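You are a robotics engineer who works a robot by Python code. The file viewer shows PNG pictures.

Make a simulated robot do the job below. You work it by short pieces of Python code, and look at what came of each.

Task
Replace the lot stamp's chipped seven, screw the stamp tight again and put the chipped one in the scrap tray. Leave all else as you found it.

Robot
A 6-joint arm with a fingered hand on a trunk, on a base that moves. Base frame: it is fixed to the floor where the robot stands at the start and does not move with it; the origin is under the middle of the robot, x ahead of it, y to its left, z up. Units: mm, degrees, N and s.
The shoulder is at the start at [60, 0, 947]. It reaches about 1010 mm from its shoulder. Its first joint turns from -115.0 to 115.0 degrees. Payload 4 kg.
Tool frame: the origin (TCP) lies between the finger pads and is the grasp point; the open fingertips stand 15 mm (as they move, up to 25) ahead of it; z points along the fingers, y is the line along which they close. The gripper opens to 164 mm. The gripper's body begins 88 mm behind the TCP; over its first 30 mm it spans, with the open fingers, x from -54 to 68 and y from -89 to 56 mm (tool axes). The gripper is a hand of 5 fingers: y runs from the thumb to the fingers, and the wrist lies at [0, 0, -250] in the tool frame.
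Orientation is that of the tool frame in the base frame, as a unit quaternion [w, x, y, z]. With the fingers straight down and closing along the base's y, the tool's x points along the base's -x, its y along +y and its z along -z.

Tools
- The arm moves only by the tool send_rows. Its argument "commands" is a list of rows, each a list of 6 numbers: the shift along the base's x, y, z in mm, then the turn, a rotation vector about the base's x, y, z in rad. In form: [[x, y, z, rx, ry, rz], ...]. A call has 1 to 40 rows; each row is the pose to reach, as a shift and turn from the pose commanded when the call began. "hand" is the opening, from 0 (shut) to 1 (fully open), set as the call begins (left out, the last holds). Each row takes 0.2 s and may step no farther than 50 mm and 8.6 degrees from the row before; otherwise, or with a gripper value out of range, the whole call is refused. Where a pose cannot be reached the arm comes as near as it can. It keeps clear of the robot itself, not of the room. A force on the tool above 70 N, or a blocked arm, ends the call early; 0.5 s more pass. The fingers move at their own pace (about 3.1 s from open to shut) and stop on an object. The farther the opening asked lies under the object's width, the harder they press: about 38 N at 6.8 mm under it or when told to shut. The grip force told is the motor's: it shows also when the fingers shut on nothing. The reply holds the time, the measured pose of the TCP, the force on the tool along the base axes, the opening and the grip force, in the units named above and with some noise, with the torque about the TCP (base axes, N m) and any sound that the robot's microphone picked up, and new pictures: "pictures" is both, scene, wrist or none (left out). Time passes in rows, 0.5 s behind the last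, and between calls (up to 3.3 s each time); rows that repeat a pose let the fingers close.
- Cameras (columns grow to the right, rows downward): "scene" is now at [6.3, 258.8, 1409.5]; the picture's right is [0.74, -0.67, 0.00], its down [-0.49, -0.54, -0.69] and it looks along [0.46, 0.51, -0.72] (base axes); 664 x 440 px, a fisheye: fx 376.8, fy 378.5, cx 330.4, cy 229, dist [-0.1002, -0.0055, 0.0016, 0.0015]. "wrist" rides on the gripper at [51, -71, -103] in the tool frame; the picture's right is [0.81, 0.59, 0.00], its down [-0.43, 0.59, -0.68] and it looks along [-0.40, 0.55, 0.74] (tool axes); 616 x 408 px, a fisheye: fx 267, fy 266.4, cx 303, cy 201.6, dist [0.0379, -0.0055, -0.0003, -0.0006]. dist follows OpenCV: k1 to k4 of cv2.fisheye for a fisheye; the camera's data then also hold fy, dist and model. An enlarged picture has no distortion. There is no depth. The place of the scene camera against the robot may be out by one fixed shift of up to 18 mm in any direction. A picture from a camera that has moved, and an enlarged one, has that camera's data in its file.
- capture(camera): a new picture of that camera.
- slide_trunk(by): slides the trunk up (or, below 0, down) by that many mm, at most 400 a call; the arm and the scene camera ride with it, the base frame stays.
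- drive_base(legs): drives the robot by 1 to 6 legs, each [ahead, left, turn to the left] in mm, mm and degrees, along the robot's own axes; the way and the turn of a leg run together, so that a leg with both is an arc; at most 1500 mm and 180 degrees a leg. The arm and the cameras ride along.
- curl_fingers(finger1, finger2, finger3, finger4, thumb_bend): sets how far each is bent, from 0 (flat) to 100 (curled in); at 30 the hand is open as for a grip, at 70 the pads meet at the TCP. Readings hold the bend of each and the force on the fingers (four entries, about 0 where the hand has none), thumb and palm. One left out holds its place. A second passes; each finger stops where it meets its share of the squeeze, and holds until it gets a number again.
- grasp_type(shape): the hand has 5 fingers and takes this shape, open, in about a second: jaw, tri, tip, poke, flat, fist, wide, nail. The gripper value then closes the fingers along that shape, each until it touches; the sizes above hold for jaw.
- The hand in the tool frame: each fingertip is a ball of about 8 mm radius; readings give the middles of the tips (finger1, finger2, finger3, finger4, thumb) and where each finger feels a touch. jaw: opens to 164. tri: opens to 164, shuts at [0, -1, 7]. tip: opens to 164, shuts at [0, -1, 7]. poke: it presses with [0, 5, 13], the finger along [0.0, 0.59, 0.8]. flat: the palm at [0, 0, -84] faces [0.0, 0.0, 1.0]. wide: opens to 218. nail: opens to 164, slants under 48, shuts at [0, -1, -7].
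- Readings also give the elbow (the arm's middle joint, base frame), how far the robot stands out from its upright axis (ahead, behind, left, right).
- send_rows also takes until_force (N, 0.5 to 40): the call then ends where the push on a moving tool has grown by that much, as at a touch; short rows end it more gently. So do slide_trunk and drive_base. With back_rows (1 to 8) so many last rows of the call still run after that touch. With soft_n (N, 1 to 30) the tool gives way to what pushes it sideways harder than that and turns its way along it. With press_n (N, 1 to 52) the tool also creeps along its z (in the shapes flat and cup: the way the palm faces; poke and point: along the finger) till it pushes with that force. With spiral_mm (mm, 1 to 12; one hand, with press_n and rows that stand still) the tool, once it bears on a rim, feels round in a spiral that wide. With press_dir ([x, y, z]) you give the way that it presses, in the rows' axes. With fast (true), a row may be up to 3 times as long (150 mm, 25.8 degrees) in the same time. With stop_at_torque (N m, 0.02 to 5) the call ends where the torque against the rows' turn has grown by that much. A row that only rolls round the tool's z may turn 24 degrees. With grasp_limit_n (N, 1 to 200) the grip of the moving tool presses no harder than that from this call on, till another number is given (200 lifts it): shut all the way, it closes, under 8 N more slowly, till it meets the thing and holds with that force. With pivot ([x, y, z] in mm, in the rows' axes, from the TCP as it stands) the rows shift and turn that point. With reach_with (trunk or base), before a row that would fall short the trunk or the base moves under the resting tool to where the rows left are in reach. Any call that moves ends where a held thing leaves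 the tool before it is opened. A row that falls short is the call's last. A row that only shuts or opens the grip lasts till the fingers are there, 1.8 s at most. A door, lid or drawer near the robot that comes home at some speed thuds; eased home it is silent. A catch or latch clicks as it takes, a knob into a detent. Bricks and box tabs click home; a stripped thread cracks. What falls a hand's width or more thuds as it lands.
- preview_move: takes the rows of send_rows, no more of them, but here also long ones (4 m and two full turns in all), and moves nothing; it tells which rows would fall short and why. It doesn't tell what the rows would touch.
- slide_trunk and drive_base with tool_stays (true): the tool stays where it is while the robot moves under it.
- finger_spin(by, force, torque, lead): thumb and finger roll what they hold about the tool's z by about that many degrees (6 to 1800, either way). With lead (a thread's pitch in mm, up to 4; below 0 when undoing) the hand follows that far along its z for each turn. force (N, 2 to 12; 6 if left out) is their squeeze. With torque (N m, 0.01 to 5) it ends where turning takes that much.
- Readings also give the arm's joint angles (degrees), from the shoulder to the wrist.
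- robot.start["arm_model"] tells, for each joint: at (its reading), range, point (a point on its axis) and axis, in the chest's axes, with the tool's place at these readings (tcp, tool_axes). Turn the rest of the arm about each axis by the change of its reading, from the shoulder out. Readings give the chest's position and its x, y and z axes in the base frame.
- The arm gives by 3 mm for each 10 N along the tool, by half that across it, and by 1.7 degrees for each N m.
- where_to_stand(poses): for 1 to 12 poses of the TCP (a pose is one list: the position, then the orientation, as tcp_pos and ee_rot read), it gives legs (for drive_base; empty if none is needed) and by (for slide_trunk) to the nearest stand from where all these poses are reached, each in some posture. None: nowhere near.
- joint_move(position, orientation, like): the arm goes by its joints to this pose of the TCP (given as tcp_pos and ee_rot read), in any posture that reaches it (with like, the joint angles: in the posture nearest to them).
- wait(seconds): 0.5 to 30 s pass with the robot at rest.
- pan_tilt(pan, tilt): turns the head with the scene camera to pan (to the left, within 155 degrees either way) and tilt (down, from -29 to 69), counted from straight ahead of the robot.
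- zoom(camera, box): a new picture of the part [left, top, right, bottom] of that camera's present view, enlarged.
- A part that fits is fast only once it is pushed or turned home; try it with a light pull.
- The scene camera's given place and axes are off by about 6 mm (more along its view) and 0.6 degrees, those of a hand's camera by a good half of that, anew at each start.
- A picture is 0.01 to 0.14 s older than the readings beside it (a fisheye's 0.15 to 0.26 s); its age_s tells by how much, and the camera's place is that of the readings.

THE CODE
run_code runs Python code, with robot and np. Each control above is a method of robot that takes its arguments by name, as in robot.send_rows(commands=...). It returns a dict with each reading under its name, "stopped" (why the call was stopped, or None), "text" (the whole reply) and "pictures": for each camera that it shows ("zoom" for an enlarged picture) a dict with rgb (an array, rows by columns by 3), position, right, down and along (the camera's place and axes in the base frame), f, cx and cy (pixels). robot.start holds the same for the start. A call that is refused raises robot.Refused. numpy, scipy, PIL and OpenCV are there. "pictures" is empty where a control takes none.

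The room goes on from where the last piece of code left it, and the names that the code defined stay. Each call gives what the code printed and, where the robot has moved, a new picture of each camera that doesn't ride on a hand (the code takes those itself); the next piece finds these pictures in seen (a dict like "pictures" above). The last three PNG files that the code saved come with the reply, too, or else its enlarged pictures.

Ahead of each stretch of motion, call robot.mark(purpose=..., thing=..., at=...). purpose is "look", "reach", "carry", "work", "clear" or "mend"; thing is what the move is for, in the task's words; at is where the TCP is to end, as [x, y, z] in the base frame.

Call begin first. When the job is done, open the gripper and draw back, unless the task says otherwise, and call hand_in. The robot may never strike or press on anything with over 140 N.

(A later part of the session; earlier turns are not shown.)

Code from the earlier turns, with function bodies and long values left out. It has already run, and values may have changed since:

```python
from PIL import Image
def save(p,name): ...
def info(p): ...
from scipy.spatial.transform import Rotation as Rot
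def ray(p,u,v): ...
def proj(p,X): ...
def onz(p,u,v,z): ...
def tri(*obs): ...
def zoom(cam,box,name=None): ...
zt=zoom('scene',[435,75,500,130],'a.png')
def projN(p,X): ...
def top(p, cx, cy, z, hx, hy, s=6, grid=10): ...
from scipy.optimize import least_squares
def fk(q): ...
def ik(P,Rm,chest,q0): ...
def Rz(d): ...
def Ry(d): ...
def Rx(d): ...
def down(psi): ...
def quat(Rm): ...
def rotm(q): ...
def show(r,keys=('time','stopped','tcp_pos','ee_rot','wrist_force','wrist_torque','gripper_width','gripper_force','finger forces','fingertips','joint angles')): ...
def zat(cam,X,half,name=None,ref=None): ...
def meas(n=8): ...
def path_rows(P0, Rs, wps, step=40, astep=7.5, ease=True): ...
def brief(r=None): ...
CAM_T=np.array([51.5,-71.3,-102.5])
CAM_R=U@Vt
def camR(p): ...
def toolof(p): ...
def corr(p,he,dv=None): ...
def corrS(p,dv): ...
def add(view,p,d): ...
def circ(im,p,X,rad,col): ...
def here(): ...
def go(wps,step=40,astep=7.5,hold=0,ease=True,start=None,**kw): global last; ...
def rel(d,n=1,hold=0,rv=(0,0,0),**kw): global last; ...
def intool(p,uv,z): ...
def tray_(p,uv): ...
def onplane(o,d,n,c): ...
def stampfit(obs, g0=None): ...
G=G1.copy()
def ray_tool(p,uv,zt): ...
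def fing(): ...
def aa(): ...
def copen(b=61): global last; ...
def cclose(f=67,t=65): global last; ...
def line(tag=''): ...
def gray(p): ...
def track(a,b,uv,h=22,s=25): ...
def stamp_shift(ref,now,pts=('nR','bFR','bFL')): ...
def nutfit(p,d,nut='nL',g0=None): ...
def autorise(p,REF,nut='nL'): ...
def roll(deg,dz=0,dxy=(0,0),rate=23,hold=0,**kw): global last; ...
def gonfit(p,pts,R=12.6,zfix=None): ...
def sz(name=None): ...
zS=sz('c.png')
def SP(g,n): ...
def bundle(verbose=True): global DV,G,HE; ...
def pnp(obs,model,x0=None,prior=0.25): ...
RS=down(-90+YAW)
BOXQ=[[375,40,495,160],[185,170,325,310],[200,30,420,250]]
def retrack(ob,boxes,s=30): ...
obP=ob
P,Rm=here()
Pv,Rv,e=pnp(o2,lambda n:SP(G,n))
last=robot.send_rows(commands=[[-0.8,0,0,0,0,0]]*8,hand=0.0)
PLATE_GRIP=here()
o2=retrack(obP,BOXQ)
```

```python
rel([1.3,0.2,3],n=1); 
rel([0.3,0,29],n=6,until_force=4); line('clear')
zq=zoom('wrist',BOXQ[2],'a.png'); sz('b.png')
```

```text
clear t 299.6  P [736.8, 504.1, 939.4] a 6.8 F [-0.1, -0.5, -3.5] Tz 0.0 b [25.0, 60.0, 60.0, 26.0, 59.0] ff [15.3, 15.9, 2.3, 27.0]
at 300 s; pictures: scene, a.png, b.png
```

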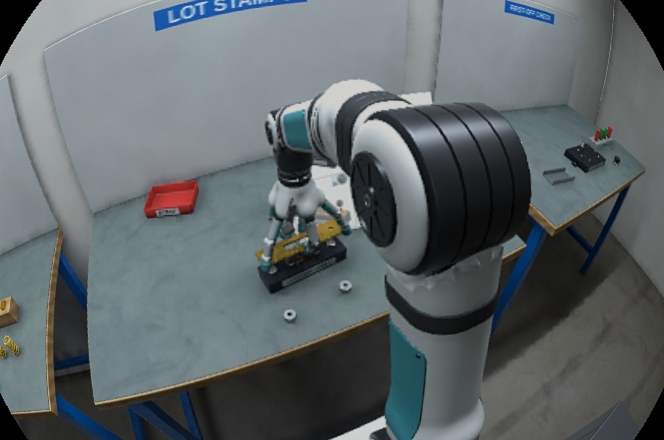

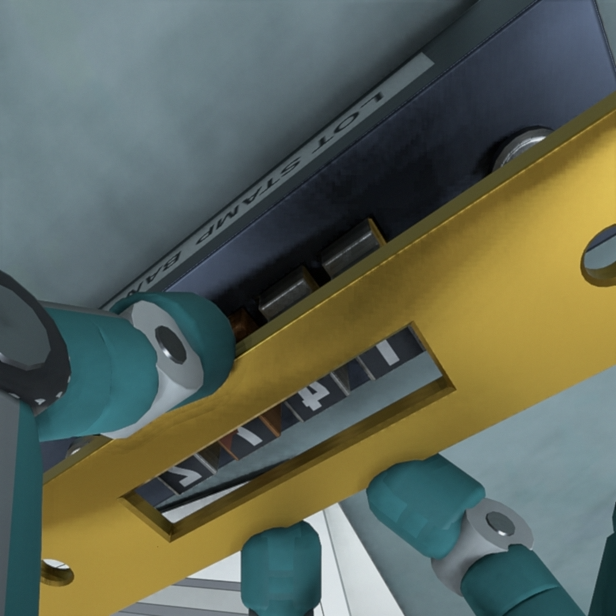

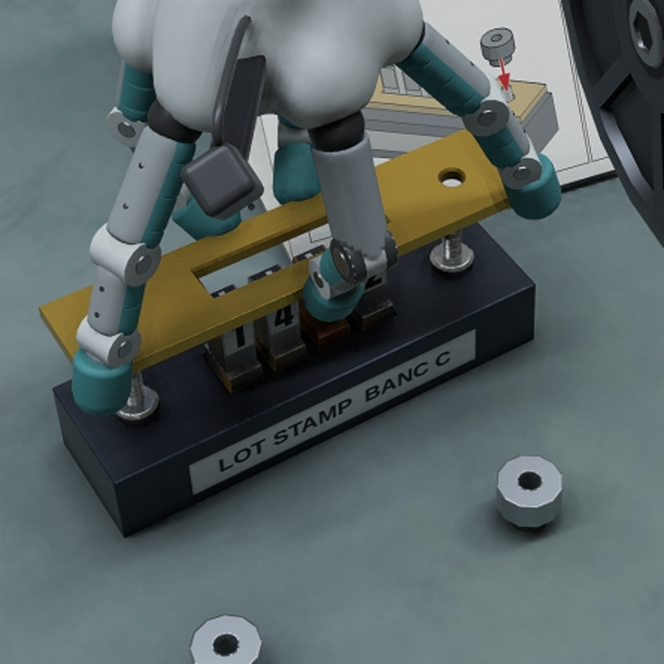

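```python
zq_free=zq
robot.mark(purpose='carry',thing="the stamp's plate",at=[629.5,513.6,881])
RP=down(-90+7.6)
go([([733,504,952],RS),([690,508,952],RS),([645,512,935],RP),([629.5,513.6,905],RP),([629.5,513.6,889],RP)],step=22,hold=2); line('above')
zq=zoom('wrist',BOXQ[2],'a.png'); zz=zat('scene',[650,520,880],65,'b.png')
```

```text
above t 302.1  P [630.4, 510.5, 889.4] a 7.9 F [-0.3, -0.1, -2.2] Tz -0.03 b [25.0, 60.0, 60.0, 26.0, 59.0] ff [16.6, 15.3, 2.0, 27.3]
at 302 s; pictures: scene, a.png, b.png
```

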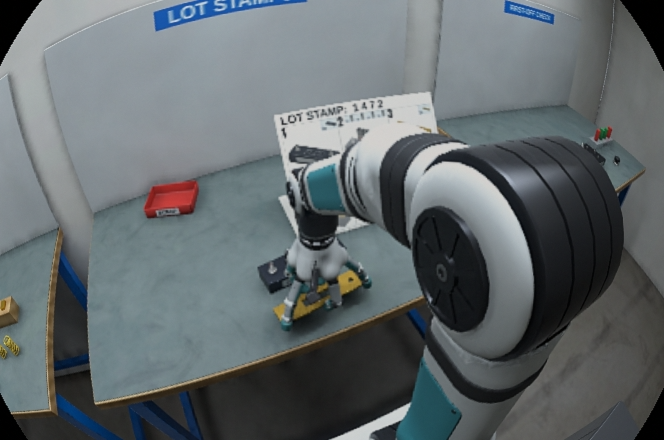

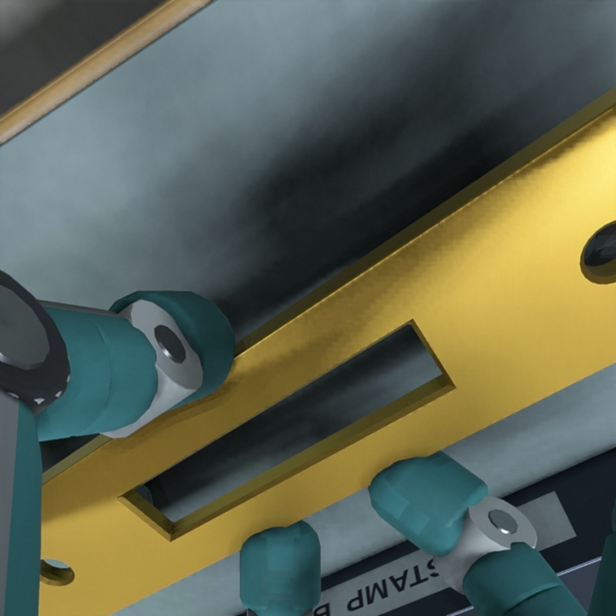

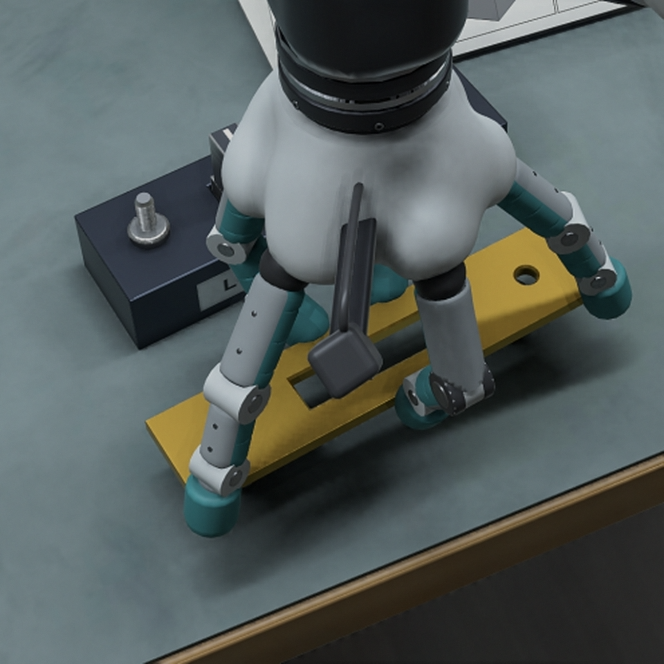

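```python
qS=corrS(zS,DV['s1']); nl=onz(qS,226,644,873.5); nr=onz(qS,529,481,873.5); print(nl,nr)
qz=corrS(zz,DV['s1']); zt_=889.4-2.0
print('hole R',onz(qz,526,274,zt_),'BL',onz(qz,146,421,zt_),'BR',onz(qz,524,228,zt_))
P,Rm=here(); c=P+Rm@[0,-2.7,0]; print('plate centre',c,'offsets',(Rm.T@(nl-c))[:2],(Rm.T@(nr-c))[:2])
```

```text
[618.8 577.5 873.5] [637.1 448.2 873.5]
hole R [634.6 438.3 887.4] BL [633.9 605.3 887.4] BR [657.3 427.4 887.4]
plate centre [627.  509.1 890.1] offsets [68.8  1.1] [-61.7   1.7]
at 302 s; pictures: none, as the robot has not moved
```

```python
rel([0.5,1.0,-14],n=7,until_force=3.5); line('down'); print(last.get('mean force'))
PLATE_PARK=here()
zq_park=zoom('wrist',BOXQ[2],'a.png')
```

```text
down t 304.0 stopped in row 7: the force on the tool changed by as much as was asked; the commanded pose now lies on the row's line, as far along as the tool got P [629.4, 511.0, 881.6] a 7.7 F [-0.2, 0.6, -2.0] Tz 0.03 b [25.0, 60.0, 60.0, 26.0, 58.0] ff [16.3, 15.3, 2.2, 27.2] 
None
at 304 s; pictures: scene, a.png
```

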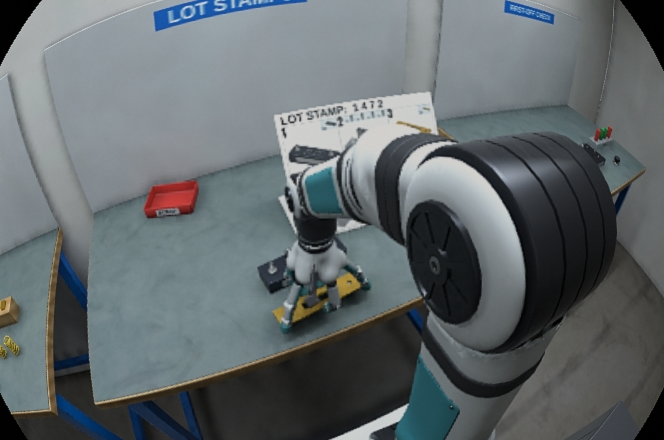

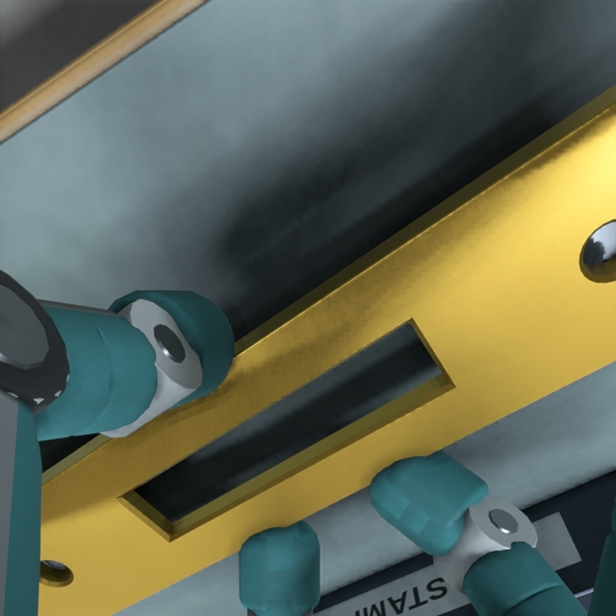

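```python
robot.mark(purpose='clear',thing="the stamp's plate",at=[629.5,511,915])
last=robot.send_rows(commands=[[0,0,-0.8,0,0,0]]*5,hand=0.40); line('open')
zq_park2=zoom('wrist',BOXQ[2],'c.png'); PLATE_PARK2=here()
go([([629.4,511,900],RP),([632,511,918],RP)],step=20,ease=False); line('up')
T7=SP(G,'7')+RS@np.array([0,5.0,0]); print(T7)
robot.mark(purpose='reach',thing='the chipped seven',at=T7.tolist())
go([([660,506,950],RS),([725,494,956],RS),([T7[0],T7[1],945],RS)],step=30,hold=3,hand=0.21,grasp_limit_n=14); line('hover')
z71=zoom('wrist',[230,70,370,210],'a.png'); zS2=sz('b.png')
```

```text
open t 306.1  P [629.4, 513.1, 880.2] a 7.9 F [0.5, 1.0, 0.1] Tz 0.01 b [11.0, 54.0, 54.0, 0.0, 54.0] ff [0.0, 0.1, 0.1, 0.1] 
up t 307.5  P [629.7, 509.8, 917.5] a 7.9 F [-0.4, -0.6, 0.8] Tz 0.0 b [11.0, 54.0, 54.0, 0.0, 54.0] ff [0.0, 0.0, 0.0, 0.0] 
[738.7 492.4 922.7]
hover t 309.4  P [740.5, 495.5, 942.5] a 6.7 F [0.0, 0.1, -0.8] Tz 0.02 b [0.0, 62.0, 62.0, 0.0, 62.0] ff [0.0, 0.0, 0.0, 0.0]
at 309 s; pictures: scene, c.png, a.png, b.png
```

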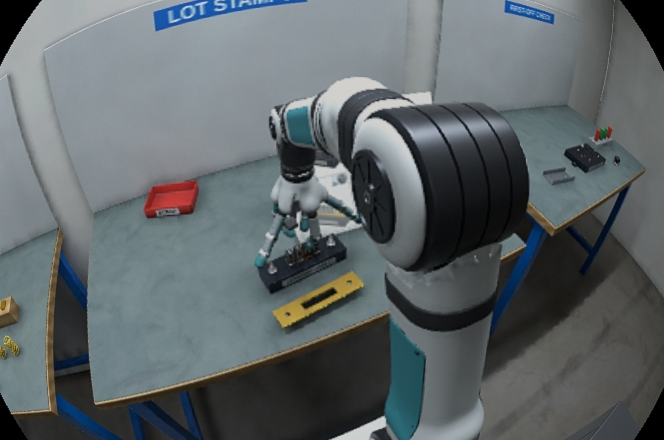

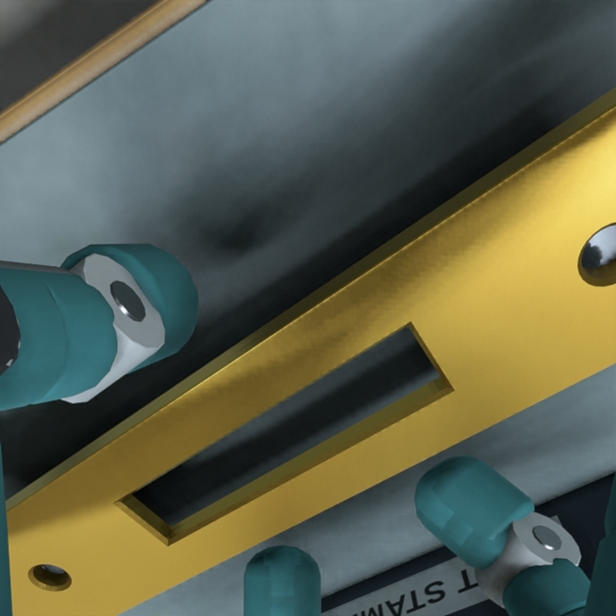

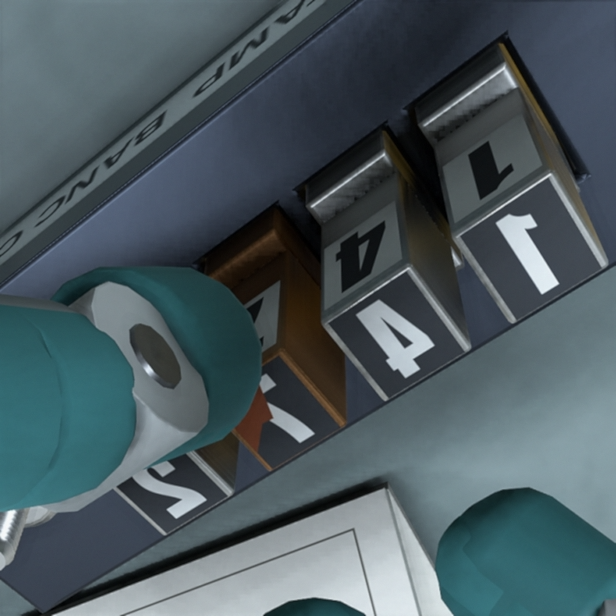

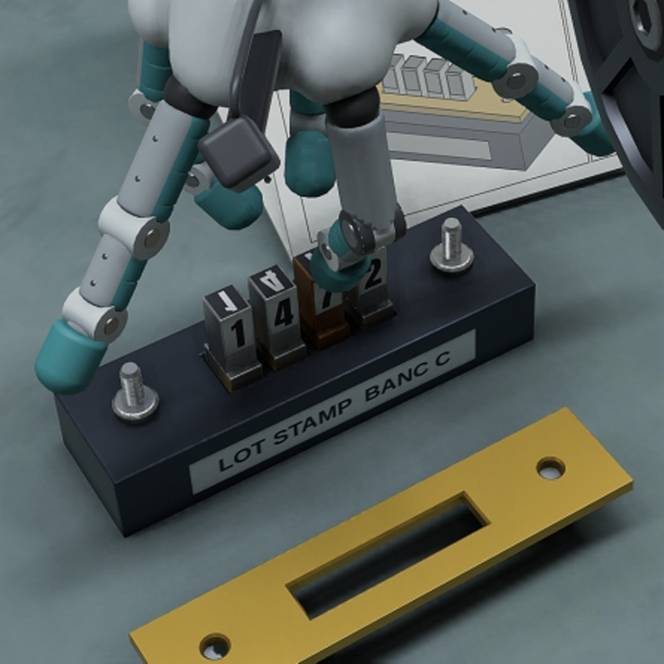

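```python
z72=zoom('wrist',[350,10,470,130],'a.png'); z73=zoom('wrist',[180,130,280,230],'b.png')
```

```text
at 309 s; pictures: a.png, b.png
```

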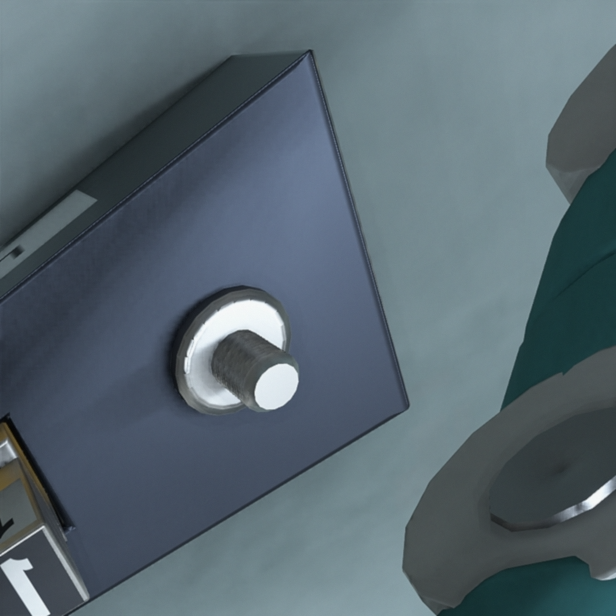

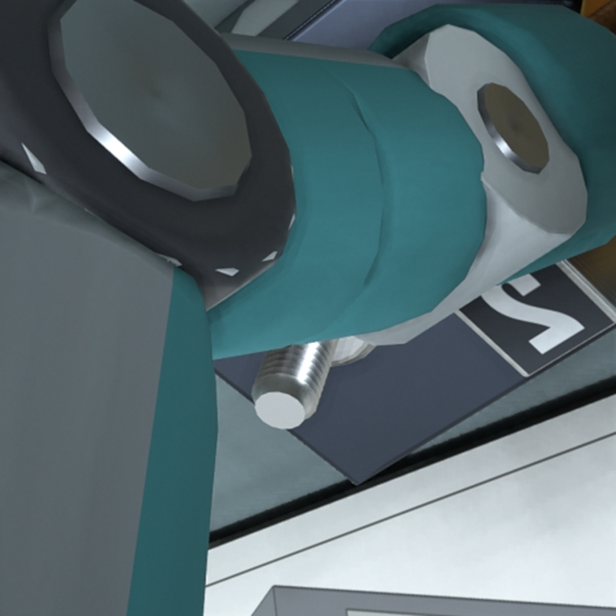

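```python
ob7=[(z71,{'1FL':(552,173),'1FR':(451,234),'1BL':(608,265),'1BR':(514,323),'4FL':(409,264),'4FR':(321,321),'4BL':(470,348),'4BR':(386,401),'7FL':(281,349),'7BL':(346,423),'7BR':(270,470),'2BL':(234,493),'2BR':(164,535)}),
 (z72,{'bFL':(231,57),'tFL':(311,50),'tBL':(409,408),'sL':(276,386)}),(z73,{'sR':(280,410),'tBR':(358,485)})]
Pv,Rv,e=pnp(ob7,lambda n:SP(G,n)); print(Pv,Rot.from_matrix(Rv@down(-90).T).as_rotvec(degrees=True),e,here()[0])
def truecam(p,Pv,Rv):
    q=dict(p); q['position']=Pv+Rv@(CAM_T+HE[:3]); q['right'],q['down'],q['along']=(Rv@Rot.from_rotvec(np.radians(HE[3:])).as_matrix()@CAM_R).T; return q
def loc(X): return Rz(-G[2])@(np.array(X)-[G[0],G[1],G[3]])
q=truecam(z71,Pv,Rv)
for n,uv in ob7[0][1].items(): print(n,loc(onz(q,*uv,SP(G,'7')[2])),end='; ')
print()
for n,uv,h in [('pocket1 FL',(507,33),G[6]),('pocket1 BL',(589,177),G[6]),('pocket1 FR',(403,107),G[6]),('pocket4 FL',(387,123),G[6]),('pocket4 FR',(294,189),G[6]),('pocket7 FL',(279,204),G[6]),('foot1 FL',(506,66),40.3),('foot1 FR',(419,124),40.3)]: print(n,loc(onz(q,*uv,G[3]+h)))
d=T7-Pv; print(d)
go([(Pv+[d[0],d[1],d[2]*0.25],RS),(T7,RS)],start=(Pv,Rv),step=8,hold=3); line('down')
z74=zoom('wrist',[230,100,370,240],'a.png'); z75=zoom('wrist',[350,20,480,150],'b.png')
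```

```text
[741.  495.2 943.4] [-0.2  0.6  6.4] 1.2 [741.  495.7 943.2]
1FL [-6.9 36.1 68.8]; 1FR [-7.5 22.8 68.8]; 1BL [ 7.3 36.3 68.8]; 1BR [ 7.4 23.1 68.8]; 4FL [-7.3 16.6 68.8]; 4FR [-7.5  3.3 68.8]; 4BL [ 7.1 16.7 68.8]; 4BR [ 7.3  3.4 68.8]; 7FL [-7.3 -3.3 68.8]; 7BL [ 7.  -3.1 68.8]; 7BR [  7.1 -16.4  68.8]; 2BL [  7.2 -23.2  68.8]; 2BR [  7.1 -36.7  68.8]; 
pocket1 FL [-12.   38.3  32.7]
pocket1 BL [12.7 38.3 32.7]
pocket1 FR [-12.3  21.4  32.7]
pocket4 FL [-11.8  18.3  32.7]
pocket4 FR [-12.1   1.5  32.7]
pocket7 FL [-11.6  -1.7  32.7]
foot1 FL [-10.8  36.4  40.3]
foot1 FR [-11.4  22.9  40.3]
[ -2.3  -2.8 -20.7]
down t 310.9  P [738.9, 492.5, 924.6] a 7.4 F [0.4, 0.6, -0.1] Tz 0.05 b [0.0, 62.0, 62.0, 0.0, 62.0] ff [0.1, 0.1, 0.1, 0.1]
at 311 s; pictures: scene, a.png, b.png
```

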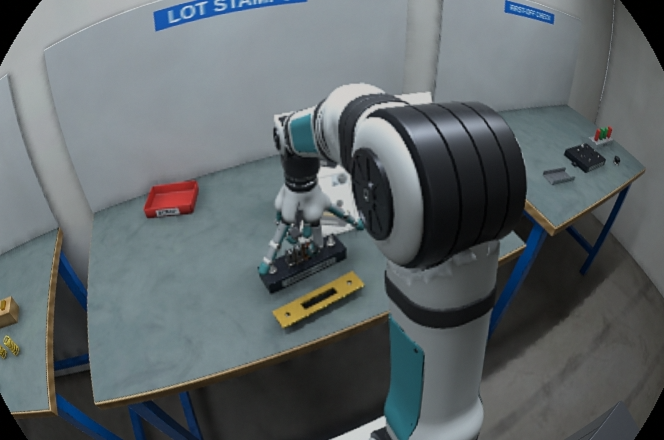

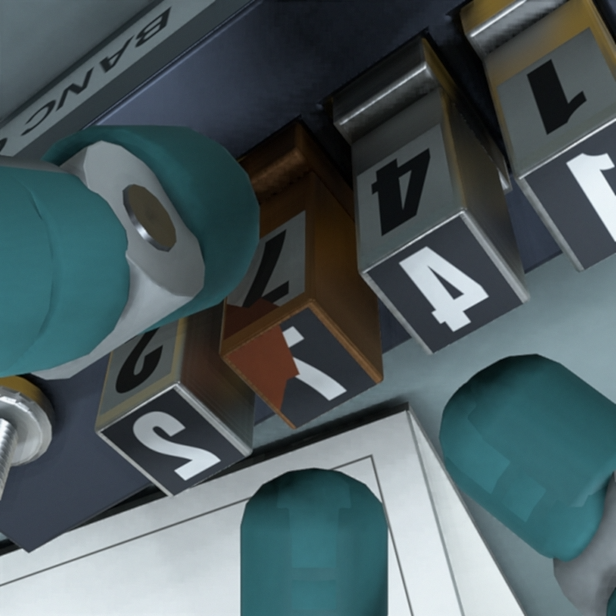

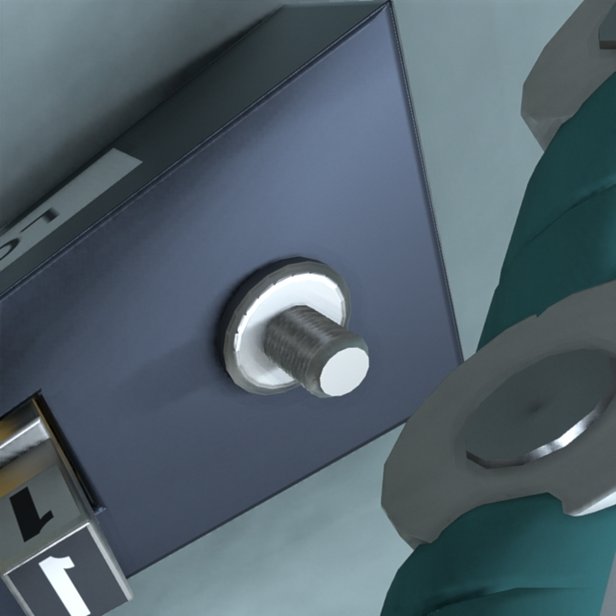

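```python
ob7b=[(z74,{'4FL':(465,208),'4FR':(358,274),'4BL':(528,298),'4BR':(433,353),'7FL':(310,298),'7FR':(220,355),'7BL':(381,381),'7BR':(294,429),'2FL':(178,381),'2FR':(96,431),'2BL':(252,453),'2BR':(171,497),'1FR':(514,175),'1BR':(580,271),'tBR':(28,552)}),(z75,{'tFL':(389,1),'bFL':(285,5),'sL':(345,372)})]
BOX7=[[230,100,370,240],[350,20,480,150]]
Pv,Rv,e=pnp(ob7b,lambda n:SP(G,n)); print(Pv,Rot.from_matrix(Rv@down(-90).T).as_rotvec(degrees=True),e,here()[0],Rv.T@(SP(G,'7')-Pv))
d=T7-Pv; print(d)
if np.hypot(d[0],d[1])<1.2:
    last=robot.send_rows(commands=[[0,0,float(d[2]),0,0,0]]*4,hand=0.0); line('close'); print(last['gripper_force'],last['gripper_width'],last['finger forces'],last['fingertips'],last.get('touch'))
    z76=zoom('wrist',BOX7[0],'a.png')
```

```text
[739.1 491.6 923.7] [-0.  -0.2  7. ] 1.5 [739.2 492.1 924.5] [ 0.8 -5.3  1. ]
[-0.4  0.8 -1. ]
close t 312.2  P [738.3, 492.0, 924.1] a 7.4 F [0.1, -0.2, 0.6] Tz -0.03 b [0.0, 67.0, 67.0, 0.0, 65.0] ff [0.0, 0.7, 0.1, 1.0] 
0.9 15.7 [0.0, 0.0, 0.7, 0.1, 1.0, 0.1] [[112.3, -35.7, -9.5], [8.5, 12.5, 7.0], [-8.3, 11.3, 6.7], [-112.9, -35.7, -11.3], [-0.4, -17.2, 6.4]] [None, None, [-6.1, 3.7, 7.3], None, [0.5, -10.6, 7.0]]
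at 312 s; pictures: scene, a.png
```

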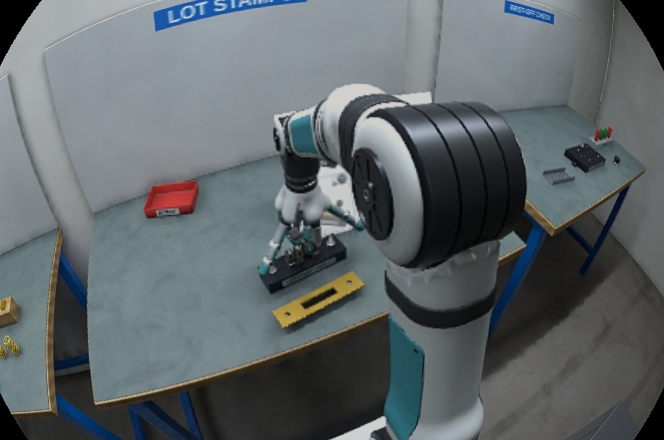

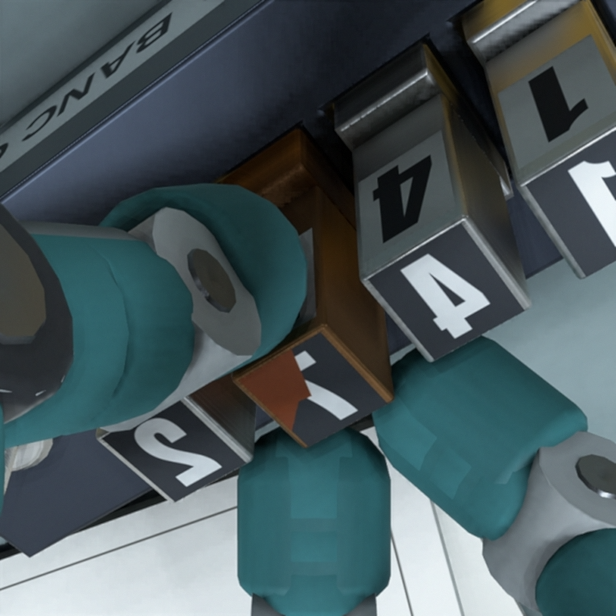

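```python
last=robot.wait(seconds=0.5); line('wait'); print(last['gripper_force'],last['gripper_width'],last['finger forces'],last['fingertips'],last.get('touch'))
if last['gripper_force']<10 and max(last['bend'][0],last['bend'][3])<15:
    last=robot.wait(seconds=0.5); line('wait'); print(last['gripper_force'],last['gripper_width'],last['finger forces'],last['fingertips'],last.get('touch'))
last=robot.curl_fingers(finger1=0,finger4=0); line('freeze'); print(last['gripper_force'],last['finger forces'],last['fingertips'],last.get('touch'))
z76=zoom('wrist',BOX7[0],'a.png'); sz('b.png')
```

```text
wait t 312.7  P [738.0, 491.9, 923.6] a 7.4 F [-0.7, 0.1, -0.1] Tz 0.02 b [9.0, 69.0, 68.0, 10.0, 65.0] ff [5.5, 6.3, 0.0, 9.7] 
13.5 16.6 [0.0, 5.5, 6.3, 0.0, 9.7, 0.0] [[109.0, -34.8, -6.9], [6.5, 9.3, 5.1], [-7.5, 10.1, 6.3], [-107.7, -35.3, -6.2], [0.2, -15.5, 5.6]] [None, [5.7, 4.9, 5.3], [-4.1, 6.3, 6.1], None, [-0.3, -9.9, 5.6]]
freeze t 314.2  P [738.3, 492.5, 922.8] a 7.2 F [0.4, 0.1, 0.3] Tz 0.0 b [9.0, 69.0, 68.0, 0.0, 65.0] ff [6.4, 6.4, 0.0, 10.4] 
11.7 [0.0, 6.4, 6.4, 0.0, 10.4, 0.1] [[109.0, -36.3, -8.4], [7.3, 10.4, 5.6], [-7.5, 10.1, 6.3], [-112.2, -36.2, -11.6], [0.2, -15.5, 5.6]] [None, [5.4, 4.4, 5.3], [-3.8, 4.7, 6.6], None, [0.5, -10.9, 5.3]]
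at 314 s; pictures: scene, a.png, b.png
```

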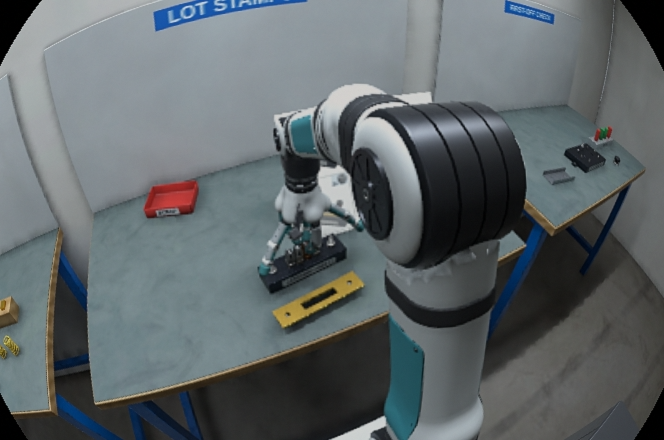

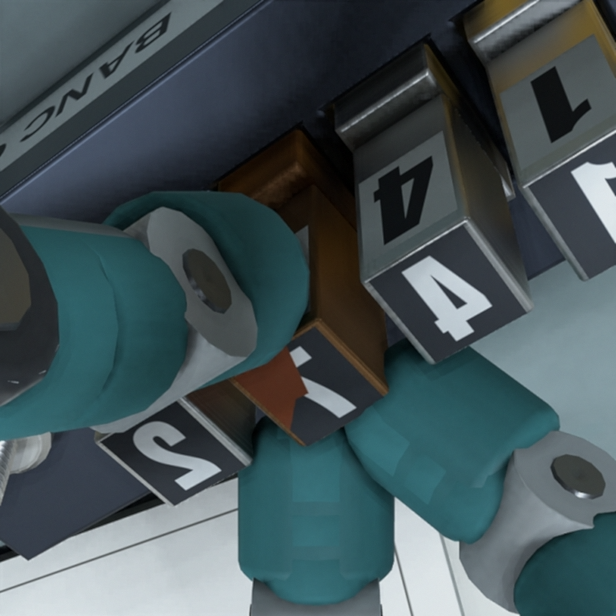

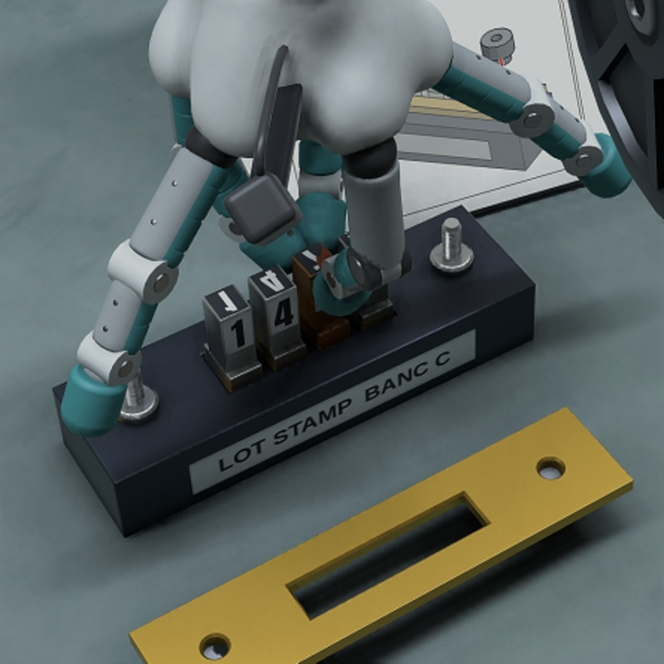

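```python
SEVEN_GRIP=here()
robot.mark(purpose='carry',thing='the chipped seven',at=[738.5,492.3,985])
rel([0.3,0,22],n=6,until_force=5); line('lift')
z77=zoom('wrist',[230,70,370,210],'a.png'); sz('b.png')
```

```text
lift t 315.9  P [737.4, 491.7, 945.6] a 7.4 F [0.4, -0.6, -1.5] Tz 0.01 b [9.0, 69.0, 68.0, 0.0, 65.0] ff [6.3, 6.6, 0.0, 10.4]
at 316 s; pictures: scene, a.png, b.png
```

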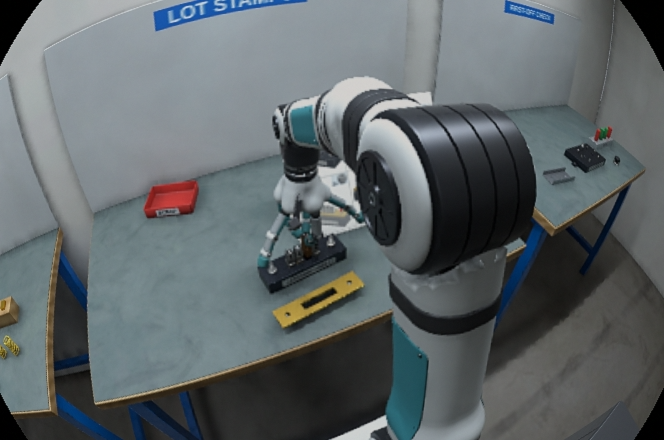

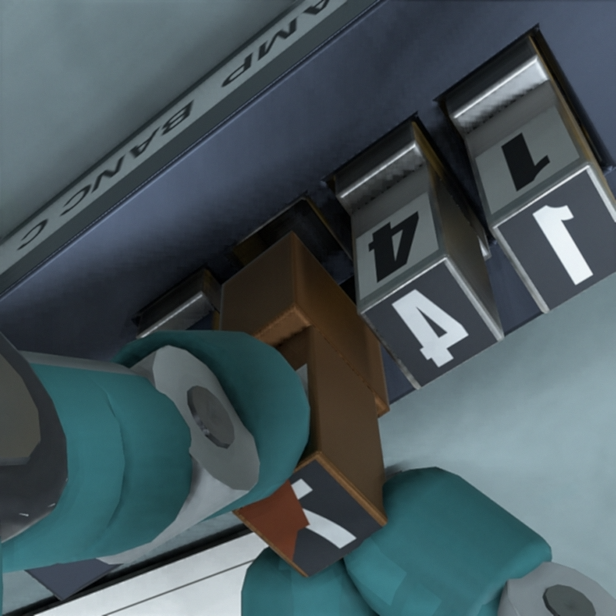

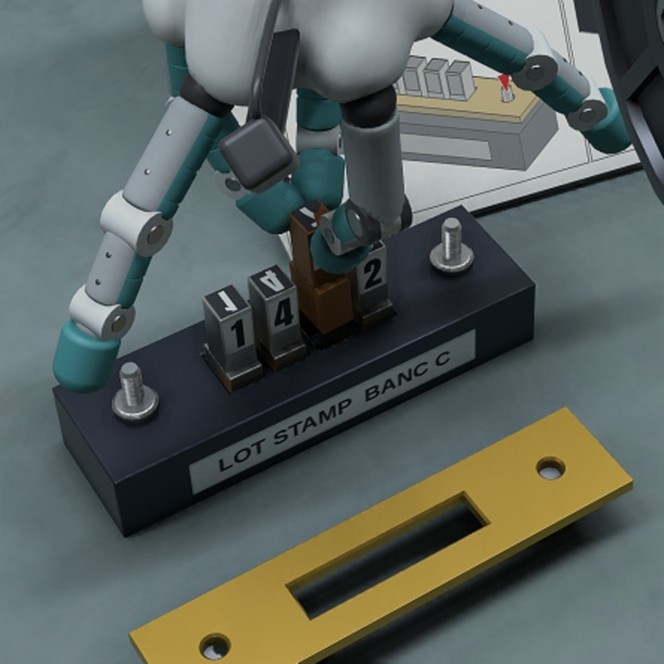

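```python
def TP(n,dim):
    # type frame = tool axes when upright: x along the row (left +), y to the back, z down from the face
    TL,FD,SH=dim; sx={'L':1,'R':-1}[n[2]]; sy={'F':-1,'B':1}[n[1]]
    if n[0]=='t': return np.array([sx*6.65,sy*7.2,0])
    if n[0]=='s': return np.array([sx*6.65,sy*FD/2,SH])
    if n[0]=='b': return np.array([sx*6.65,sy*FD/2,TL])
def toolcam(p):
    return truecam(p,np.zeros(3),np.eye(3))
def typefit(obs,dim=None):
    def res(x):
        dm=x[6:9] if dim is None else dim; Rr=Rot.from_rotvec(np.radians(x[3:6])).as_matrix()
        return np.concatenate([proj(toolcam(p),x[:3]+Rr@TP(n,dm))-np.array(uv) for p,d in obs for n,uv in d.items()]+([[(x[8]-28.5)*2]] if dim is None else []))
    s=least_squares(res,np.r_[0,-3,0,0,0,0,([50,22,28.5] if dim is None else [])]); 
    sd=np.sqrt(np.diag(np.linalg.inv(s.jac.T@s.jac)))
    return s.x,round(float(np.sqrt(np.mean(s.fun**2))),1),sd
print(typefit([(z77,{'tFL':(316,453),'tBL':(386,521),'tBR':(306,578),'tFR':(233,510),'bFL':(292,232),'bFR':(221,287),'sFL':(311,325),'sBL':(389,409)})]))
zt2=zat('scene',[1110,770,870],40,'a.png')
```

```text
(array([ 1.7, -4.5, -2. ,  3.2, -0.6, -2.5, 50.5, 18.1, 25.7]), 4.2, array([0.3, 0.4, 0.6, 0.4, 0.3, 0.3, 0.9, 0.2, 0.4]))
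at 316 s; pictures: a.png
```

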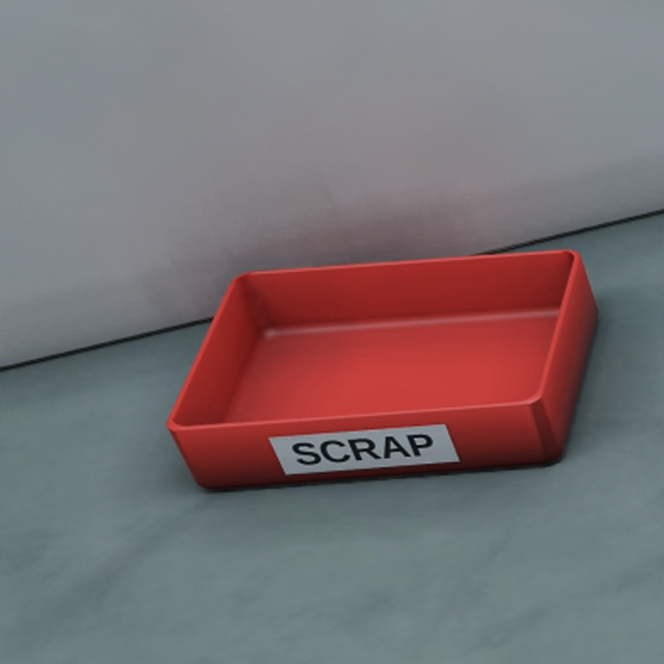

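```python
qa=corrS(zt,DV['s0']); qb=corrS(zt2,DV['s1'])
for n,a,b in [('FL',(112,278),(169,424)),('BL',(288,238),(238,273)),('BR',(499,363),(579,251)),('FR',(312,411),(541,400))]: print(n,tri((qa,*a),(qb,*b)), onz(qb,*b,884))
print('bottom',onz(qb,203,489,854),onz(qb,558,463,854),'wall',onz(qb,0,369,854),onz(qb,663,211,854))
chest=np.array(last['chest position'])
for tilt in (25,30,35,40):
    Rm=Rz(14)@Ry(-tilt)@down(-90)
    foot=np.array([1105,760,860.]); P=foot-Rm@np.array([0,-5,50]); print(tilt,P,ik(P,Rm,chest,[0,30,0,80,0,60,0]),ik(P+[-10,0,50],Rm,chest,[0,30,0,80,0,60,0]))
```

```text
FL (array([1080.9,  840.6,  889.4]), [1.19, 1.19]) [1090.9  841.9  884. ]
BL (array([1178.1,  806.8,  890.6]), [1.0, 1.0]) [1190.9  808.1  884. ]
BR (array([1128.5,  669.1,  892.2]), [0.14, 0.14]) [1141.6  668.9  884. ]
FR (array([1028.6,  701.8,  891.8]), [0.47, 0.47]) [1040.2  702.   884. ]
bottom [1083.3  840.   854. ] [1035.7  703.9  854. ] wall [1209.5  915.6  854. ] [1204.7  626.2  854. ]
25 [1088.9  756.   907.4] (array([-14.4,  74. ,   0. ,  11.8,  -0.2,  67.7,   0.4]), 12.2) (array([-14.6,  70.3,   0. ,  11.8,  -0.3,  71.5,   0.6]), 12.6)
30 [1084.9  755.   905.8] (array([-14.4,  64.8,   0. ,  29.9,  -0.3,  55.3,   0.5]), 0.0) (array([-14.6,  61.1,   0. ,  29.7,  -0.4,  59.3,   0.7]), 0.0)
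35 [1081.1  754.1  903.8] (array([-14.4,  57. ,   0. ,  46.1,  -0.4,  42. ,   0.6]), 0.0) (array([-14.6,  52.8,   0. ,  46.3,  -0.5,  45.9,   0.8]), 0.0)
40 [1077.5  753.2  901.5] (array([-14.4,  52.4,   0. ,  56.4,  -0.6,  31.3,   0.8]), 0.0) (array([-14.6,  48. ,   0. ,  56.9,  -0.7,  35.2,   1.1]), 0.0)
at 316 s; pictures: none, as the robot has not moved
```

```python
RT=Rz(14)@Ry(-33)@down(-90)
foot=np.array([1114,764,872.]); PT=foot-RT@np.array([0,-5,50]); print(PT)
wps=[([738,492,985],RS),([748,560,995],RS),([790,650,995],Rz(11)@Ry(-6)@down(-90)),([950,720,985],Rz(14)@Ry(-22)@down(-90)),(PT+[-8,-2,42],RT),(PT,RT)]
P0,Rs=here(); rows=path_rows(P0,Rs,wps,step=42); print(len(rows))
print(robot.preview_move(commands=rows)['text'])
for P,Rm in wps: print(ik(np.array(P,float),Rm,chest,[0,30,0,80,0,60,0]))
```

```text
[1091.6  758.4  916.7]
15
every row is in reach
fingertips at the last pose, as now bent (base frame): [[1032.0, 856.0, 904.0], [1102.0, 768.0, 916.0], [1105.0, 755.0, 916.0], [1084.0, 641.0, 904.0], [1082.0, 756.0, 902.0]]
(array([  5.6,  10.6,   0. , 100. ,  -0.1,  69.4, -12.5]), 0.0)
(array([-2.2, 11.5,  0. , 97.5, -0.1, 71.1, -4.7]), 0.0)
(array([-11.4,  15.7,   0. ,  92.2,  -0.1,  66.2,   0.4]), 0.0)
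(array([-14.3,  34.4,   0. ,  68.8,  -0.2,  54.9,   0.4]), 0.0)
(array([-14.5,  59.8,   0. ,  32.6,  -0.4,  54.7,   0.6]), 0.0)
(array([-14.5,  63. ,   0. ,  32.7,  -0.4,  51.4,   0.7]), 0.0)
at 316 s; pictures: scene
```

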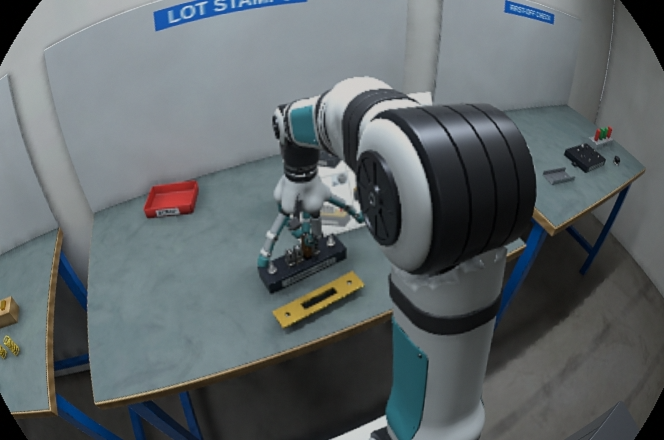

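```python
robot.mark(purpose='carry',thing='the chipped seven',at=(PT-[0,0,9]).tolist())
P0,Rs=here()
rows=[[0.5,0,14,0,0,0],[0.5,0,32,0,0,0],[0.5,0,42,0,0,0]]
more=path_rows(P0+[0.5,0,42],Rs,wps[1:],step=40)
rows+= [(np.array(r)+[0.5,0,42,0,0,0]).tolist() for r in more]; rows+=[rows[-1]]
last=robot.send_rows(commands=rows); line('tray')
zt3=zat('scene',[1100,760,890],45,'a.png')
w=robot.capture(camera='wrist')['pictures']['wrist']; Image.fromarray(w['rgb']).resize((1232,816),Image.LANCZOS).save('b.png')
zh=zoom('wrist',[230,70,370,210],'c.png')
```

```text
tray t 320.0  P [1089.6, 758.5, 915.2] a 13.3 F [1.0, -0.4, -1.4] Tz -0.02 b [9.0, 69.0, 69.0, 0.0, 65.0] ff [6.2, 6.5, 0.0, 10.6]
at 320 s; pictures: scene, a.png, b.png, c.png
```

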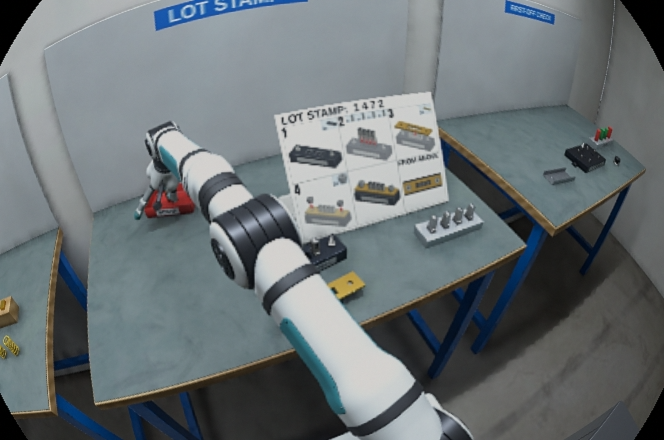

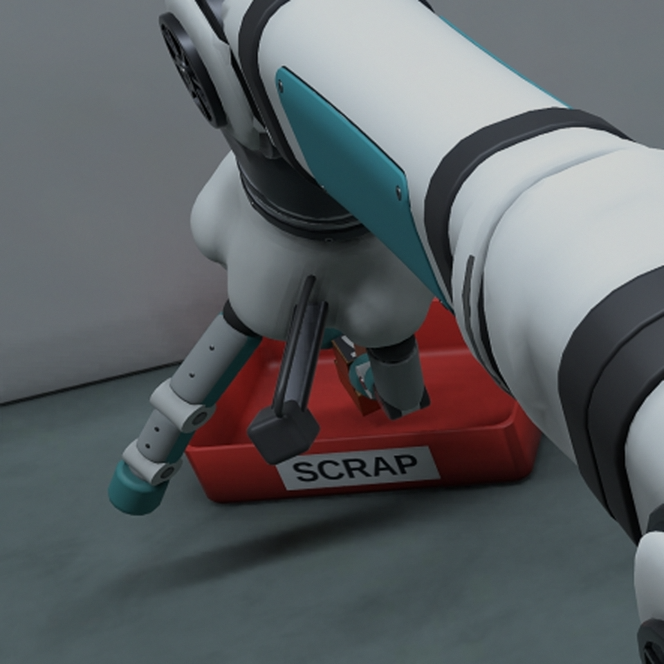

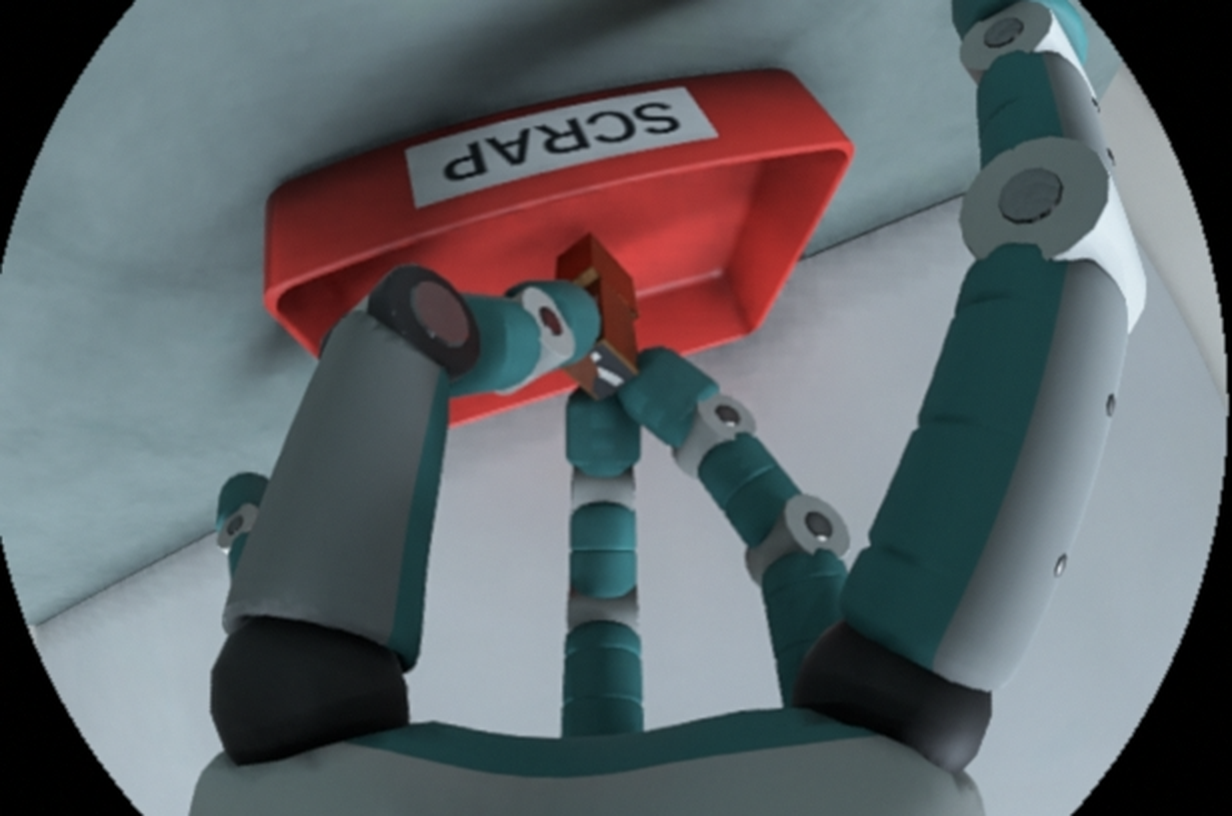

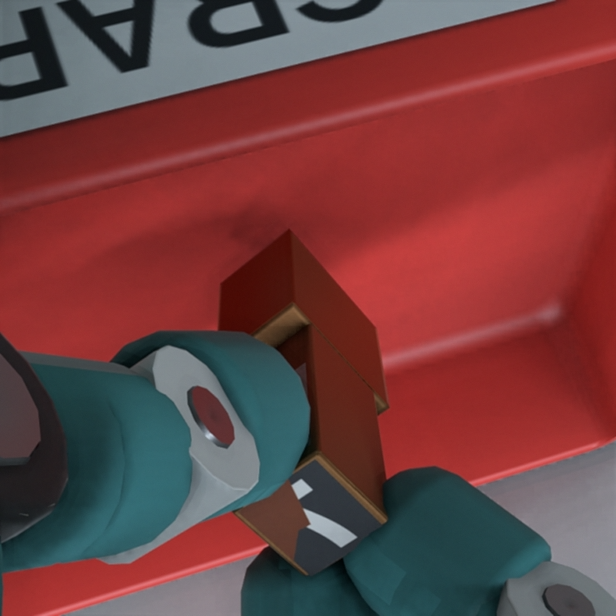

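```python
zrk=zat('scene',[715,125,890],40,'a.png')
print(typefit([(zh,{'tFL':(318,452),'tBL':(387,520),'tBR':(307,576),'tFR':(233,511),'bFL':(290,229),'bFR':(220,285),'bBL':(377,327),'sFL':(297,304),'sBL':(389,405)})]))
rel([0,0,-16],n=8,until_force=2.0); line('down')
zh2=zoom('wrist',[200,50,400,250],'b.png')
```

```text
(array([ 1.4, -4.2, -1.2,  3.3,  0. , -3. , 48.7, 21.1, 28.2]), 1.8, array([0.3, 0.4, 0.6, 0.4, 0.3, 0.3, 0.7, 0.2, 0.4]))
down t 321.8 stopped in row 6: the force on the tool changed by as much as was asked; the commanded pose now lies on the row's line, as far along as the tool got P [1092.0, 757.9, 908.7] a 13.5 F [-0.2, 0.1, 0.9] Tz -0.03 b [9.0, 69.0, 69.0, 0.0, 65.0] ff [6.5, 6.9, 0.1, 10.8]
at 322 s; pictures: scene, a.png, b.png
```

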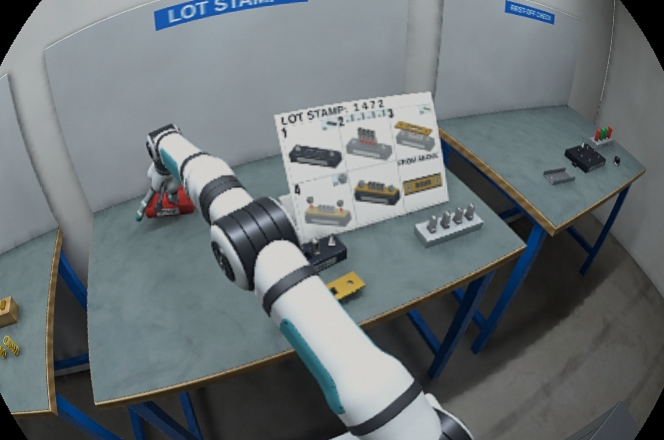

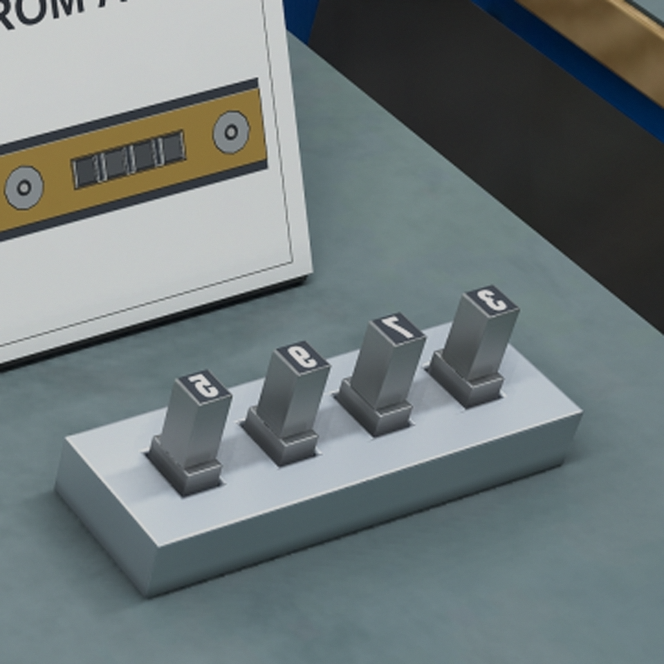

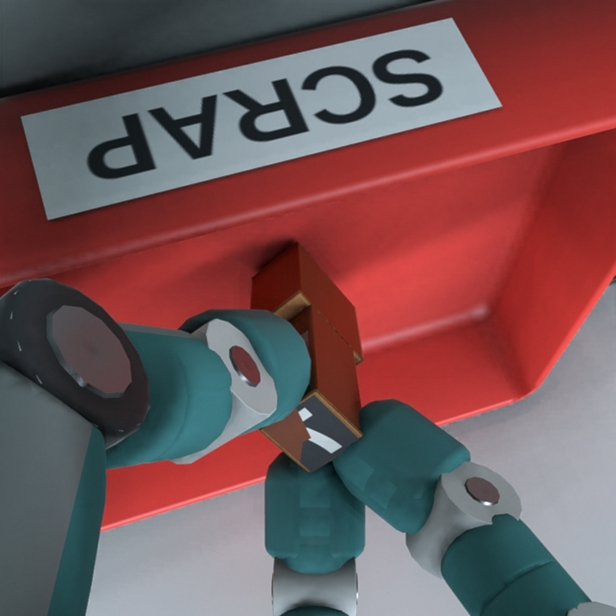

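```python
robot.mark(purpose='clear',thing='the chipped seven',at=[1085,757,965])
rows=[[0,0,0],[2,0.5,0.5],[6,1.5,1.5],[10,2.5,3],[13,3,5],[13,3,8],[11,3,20],[4,1,40],[-8,-2,56],[-8,-2,56]]
last=robot.send_rows(commands=[r+[0,0,0] for r in rows],hand=0.22); line('clear'); print(last['text'][-200:])
w=robot.capture(camera='wrist')['pictures']['wrist']; Image.fromarray(w['rgb']).resize((1232,816),Image.LANCZOS).save('b.png')
zt3=zat('scene',[1100,760,890],45,'a.png')
```

```text
clear t 325.5  P [1085.9, 757.2, 964.6] a 13.3 F [-0.4, 0.1, 0.2] Tz 0.0 b [0.0, 61.0, 62.0, 0.0, 60.0] ff [0.1, 0.0, 0.0, 0.0] 
-0.1]
stands out: [943.0, 342.0, 334.0, 319.0]
chest position: [186.0, 541.8, 1000.9]
chest axes: [[1.0, -0.0032, -0.0024], [0.0032, 1.0, -0.0016], [0.0024, 0.0015, 1.0]]
head pan, tilt: [-25.0, 43.0]
at 326 s; pictures: scene, b.png, a.png
```

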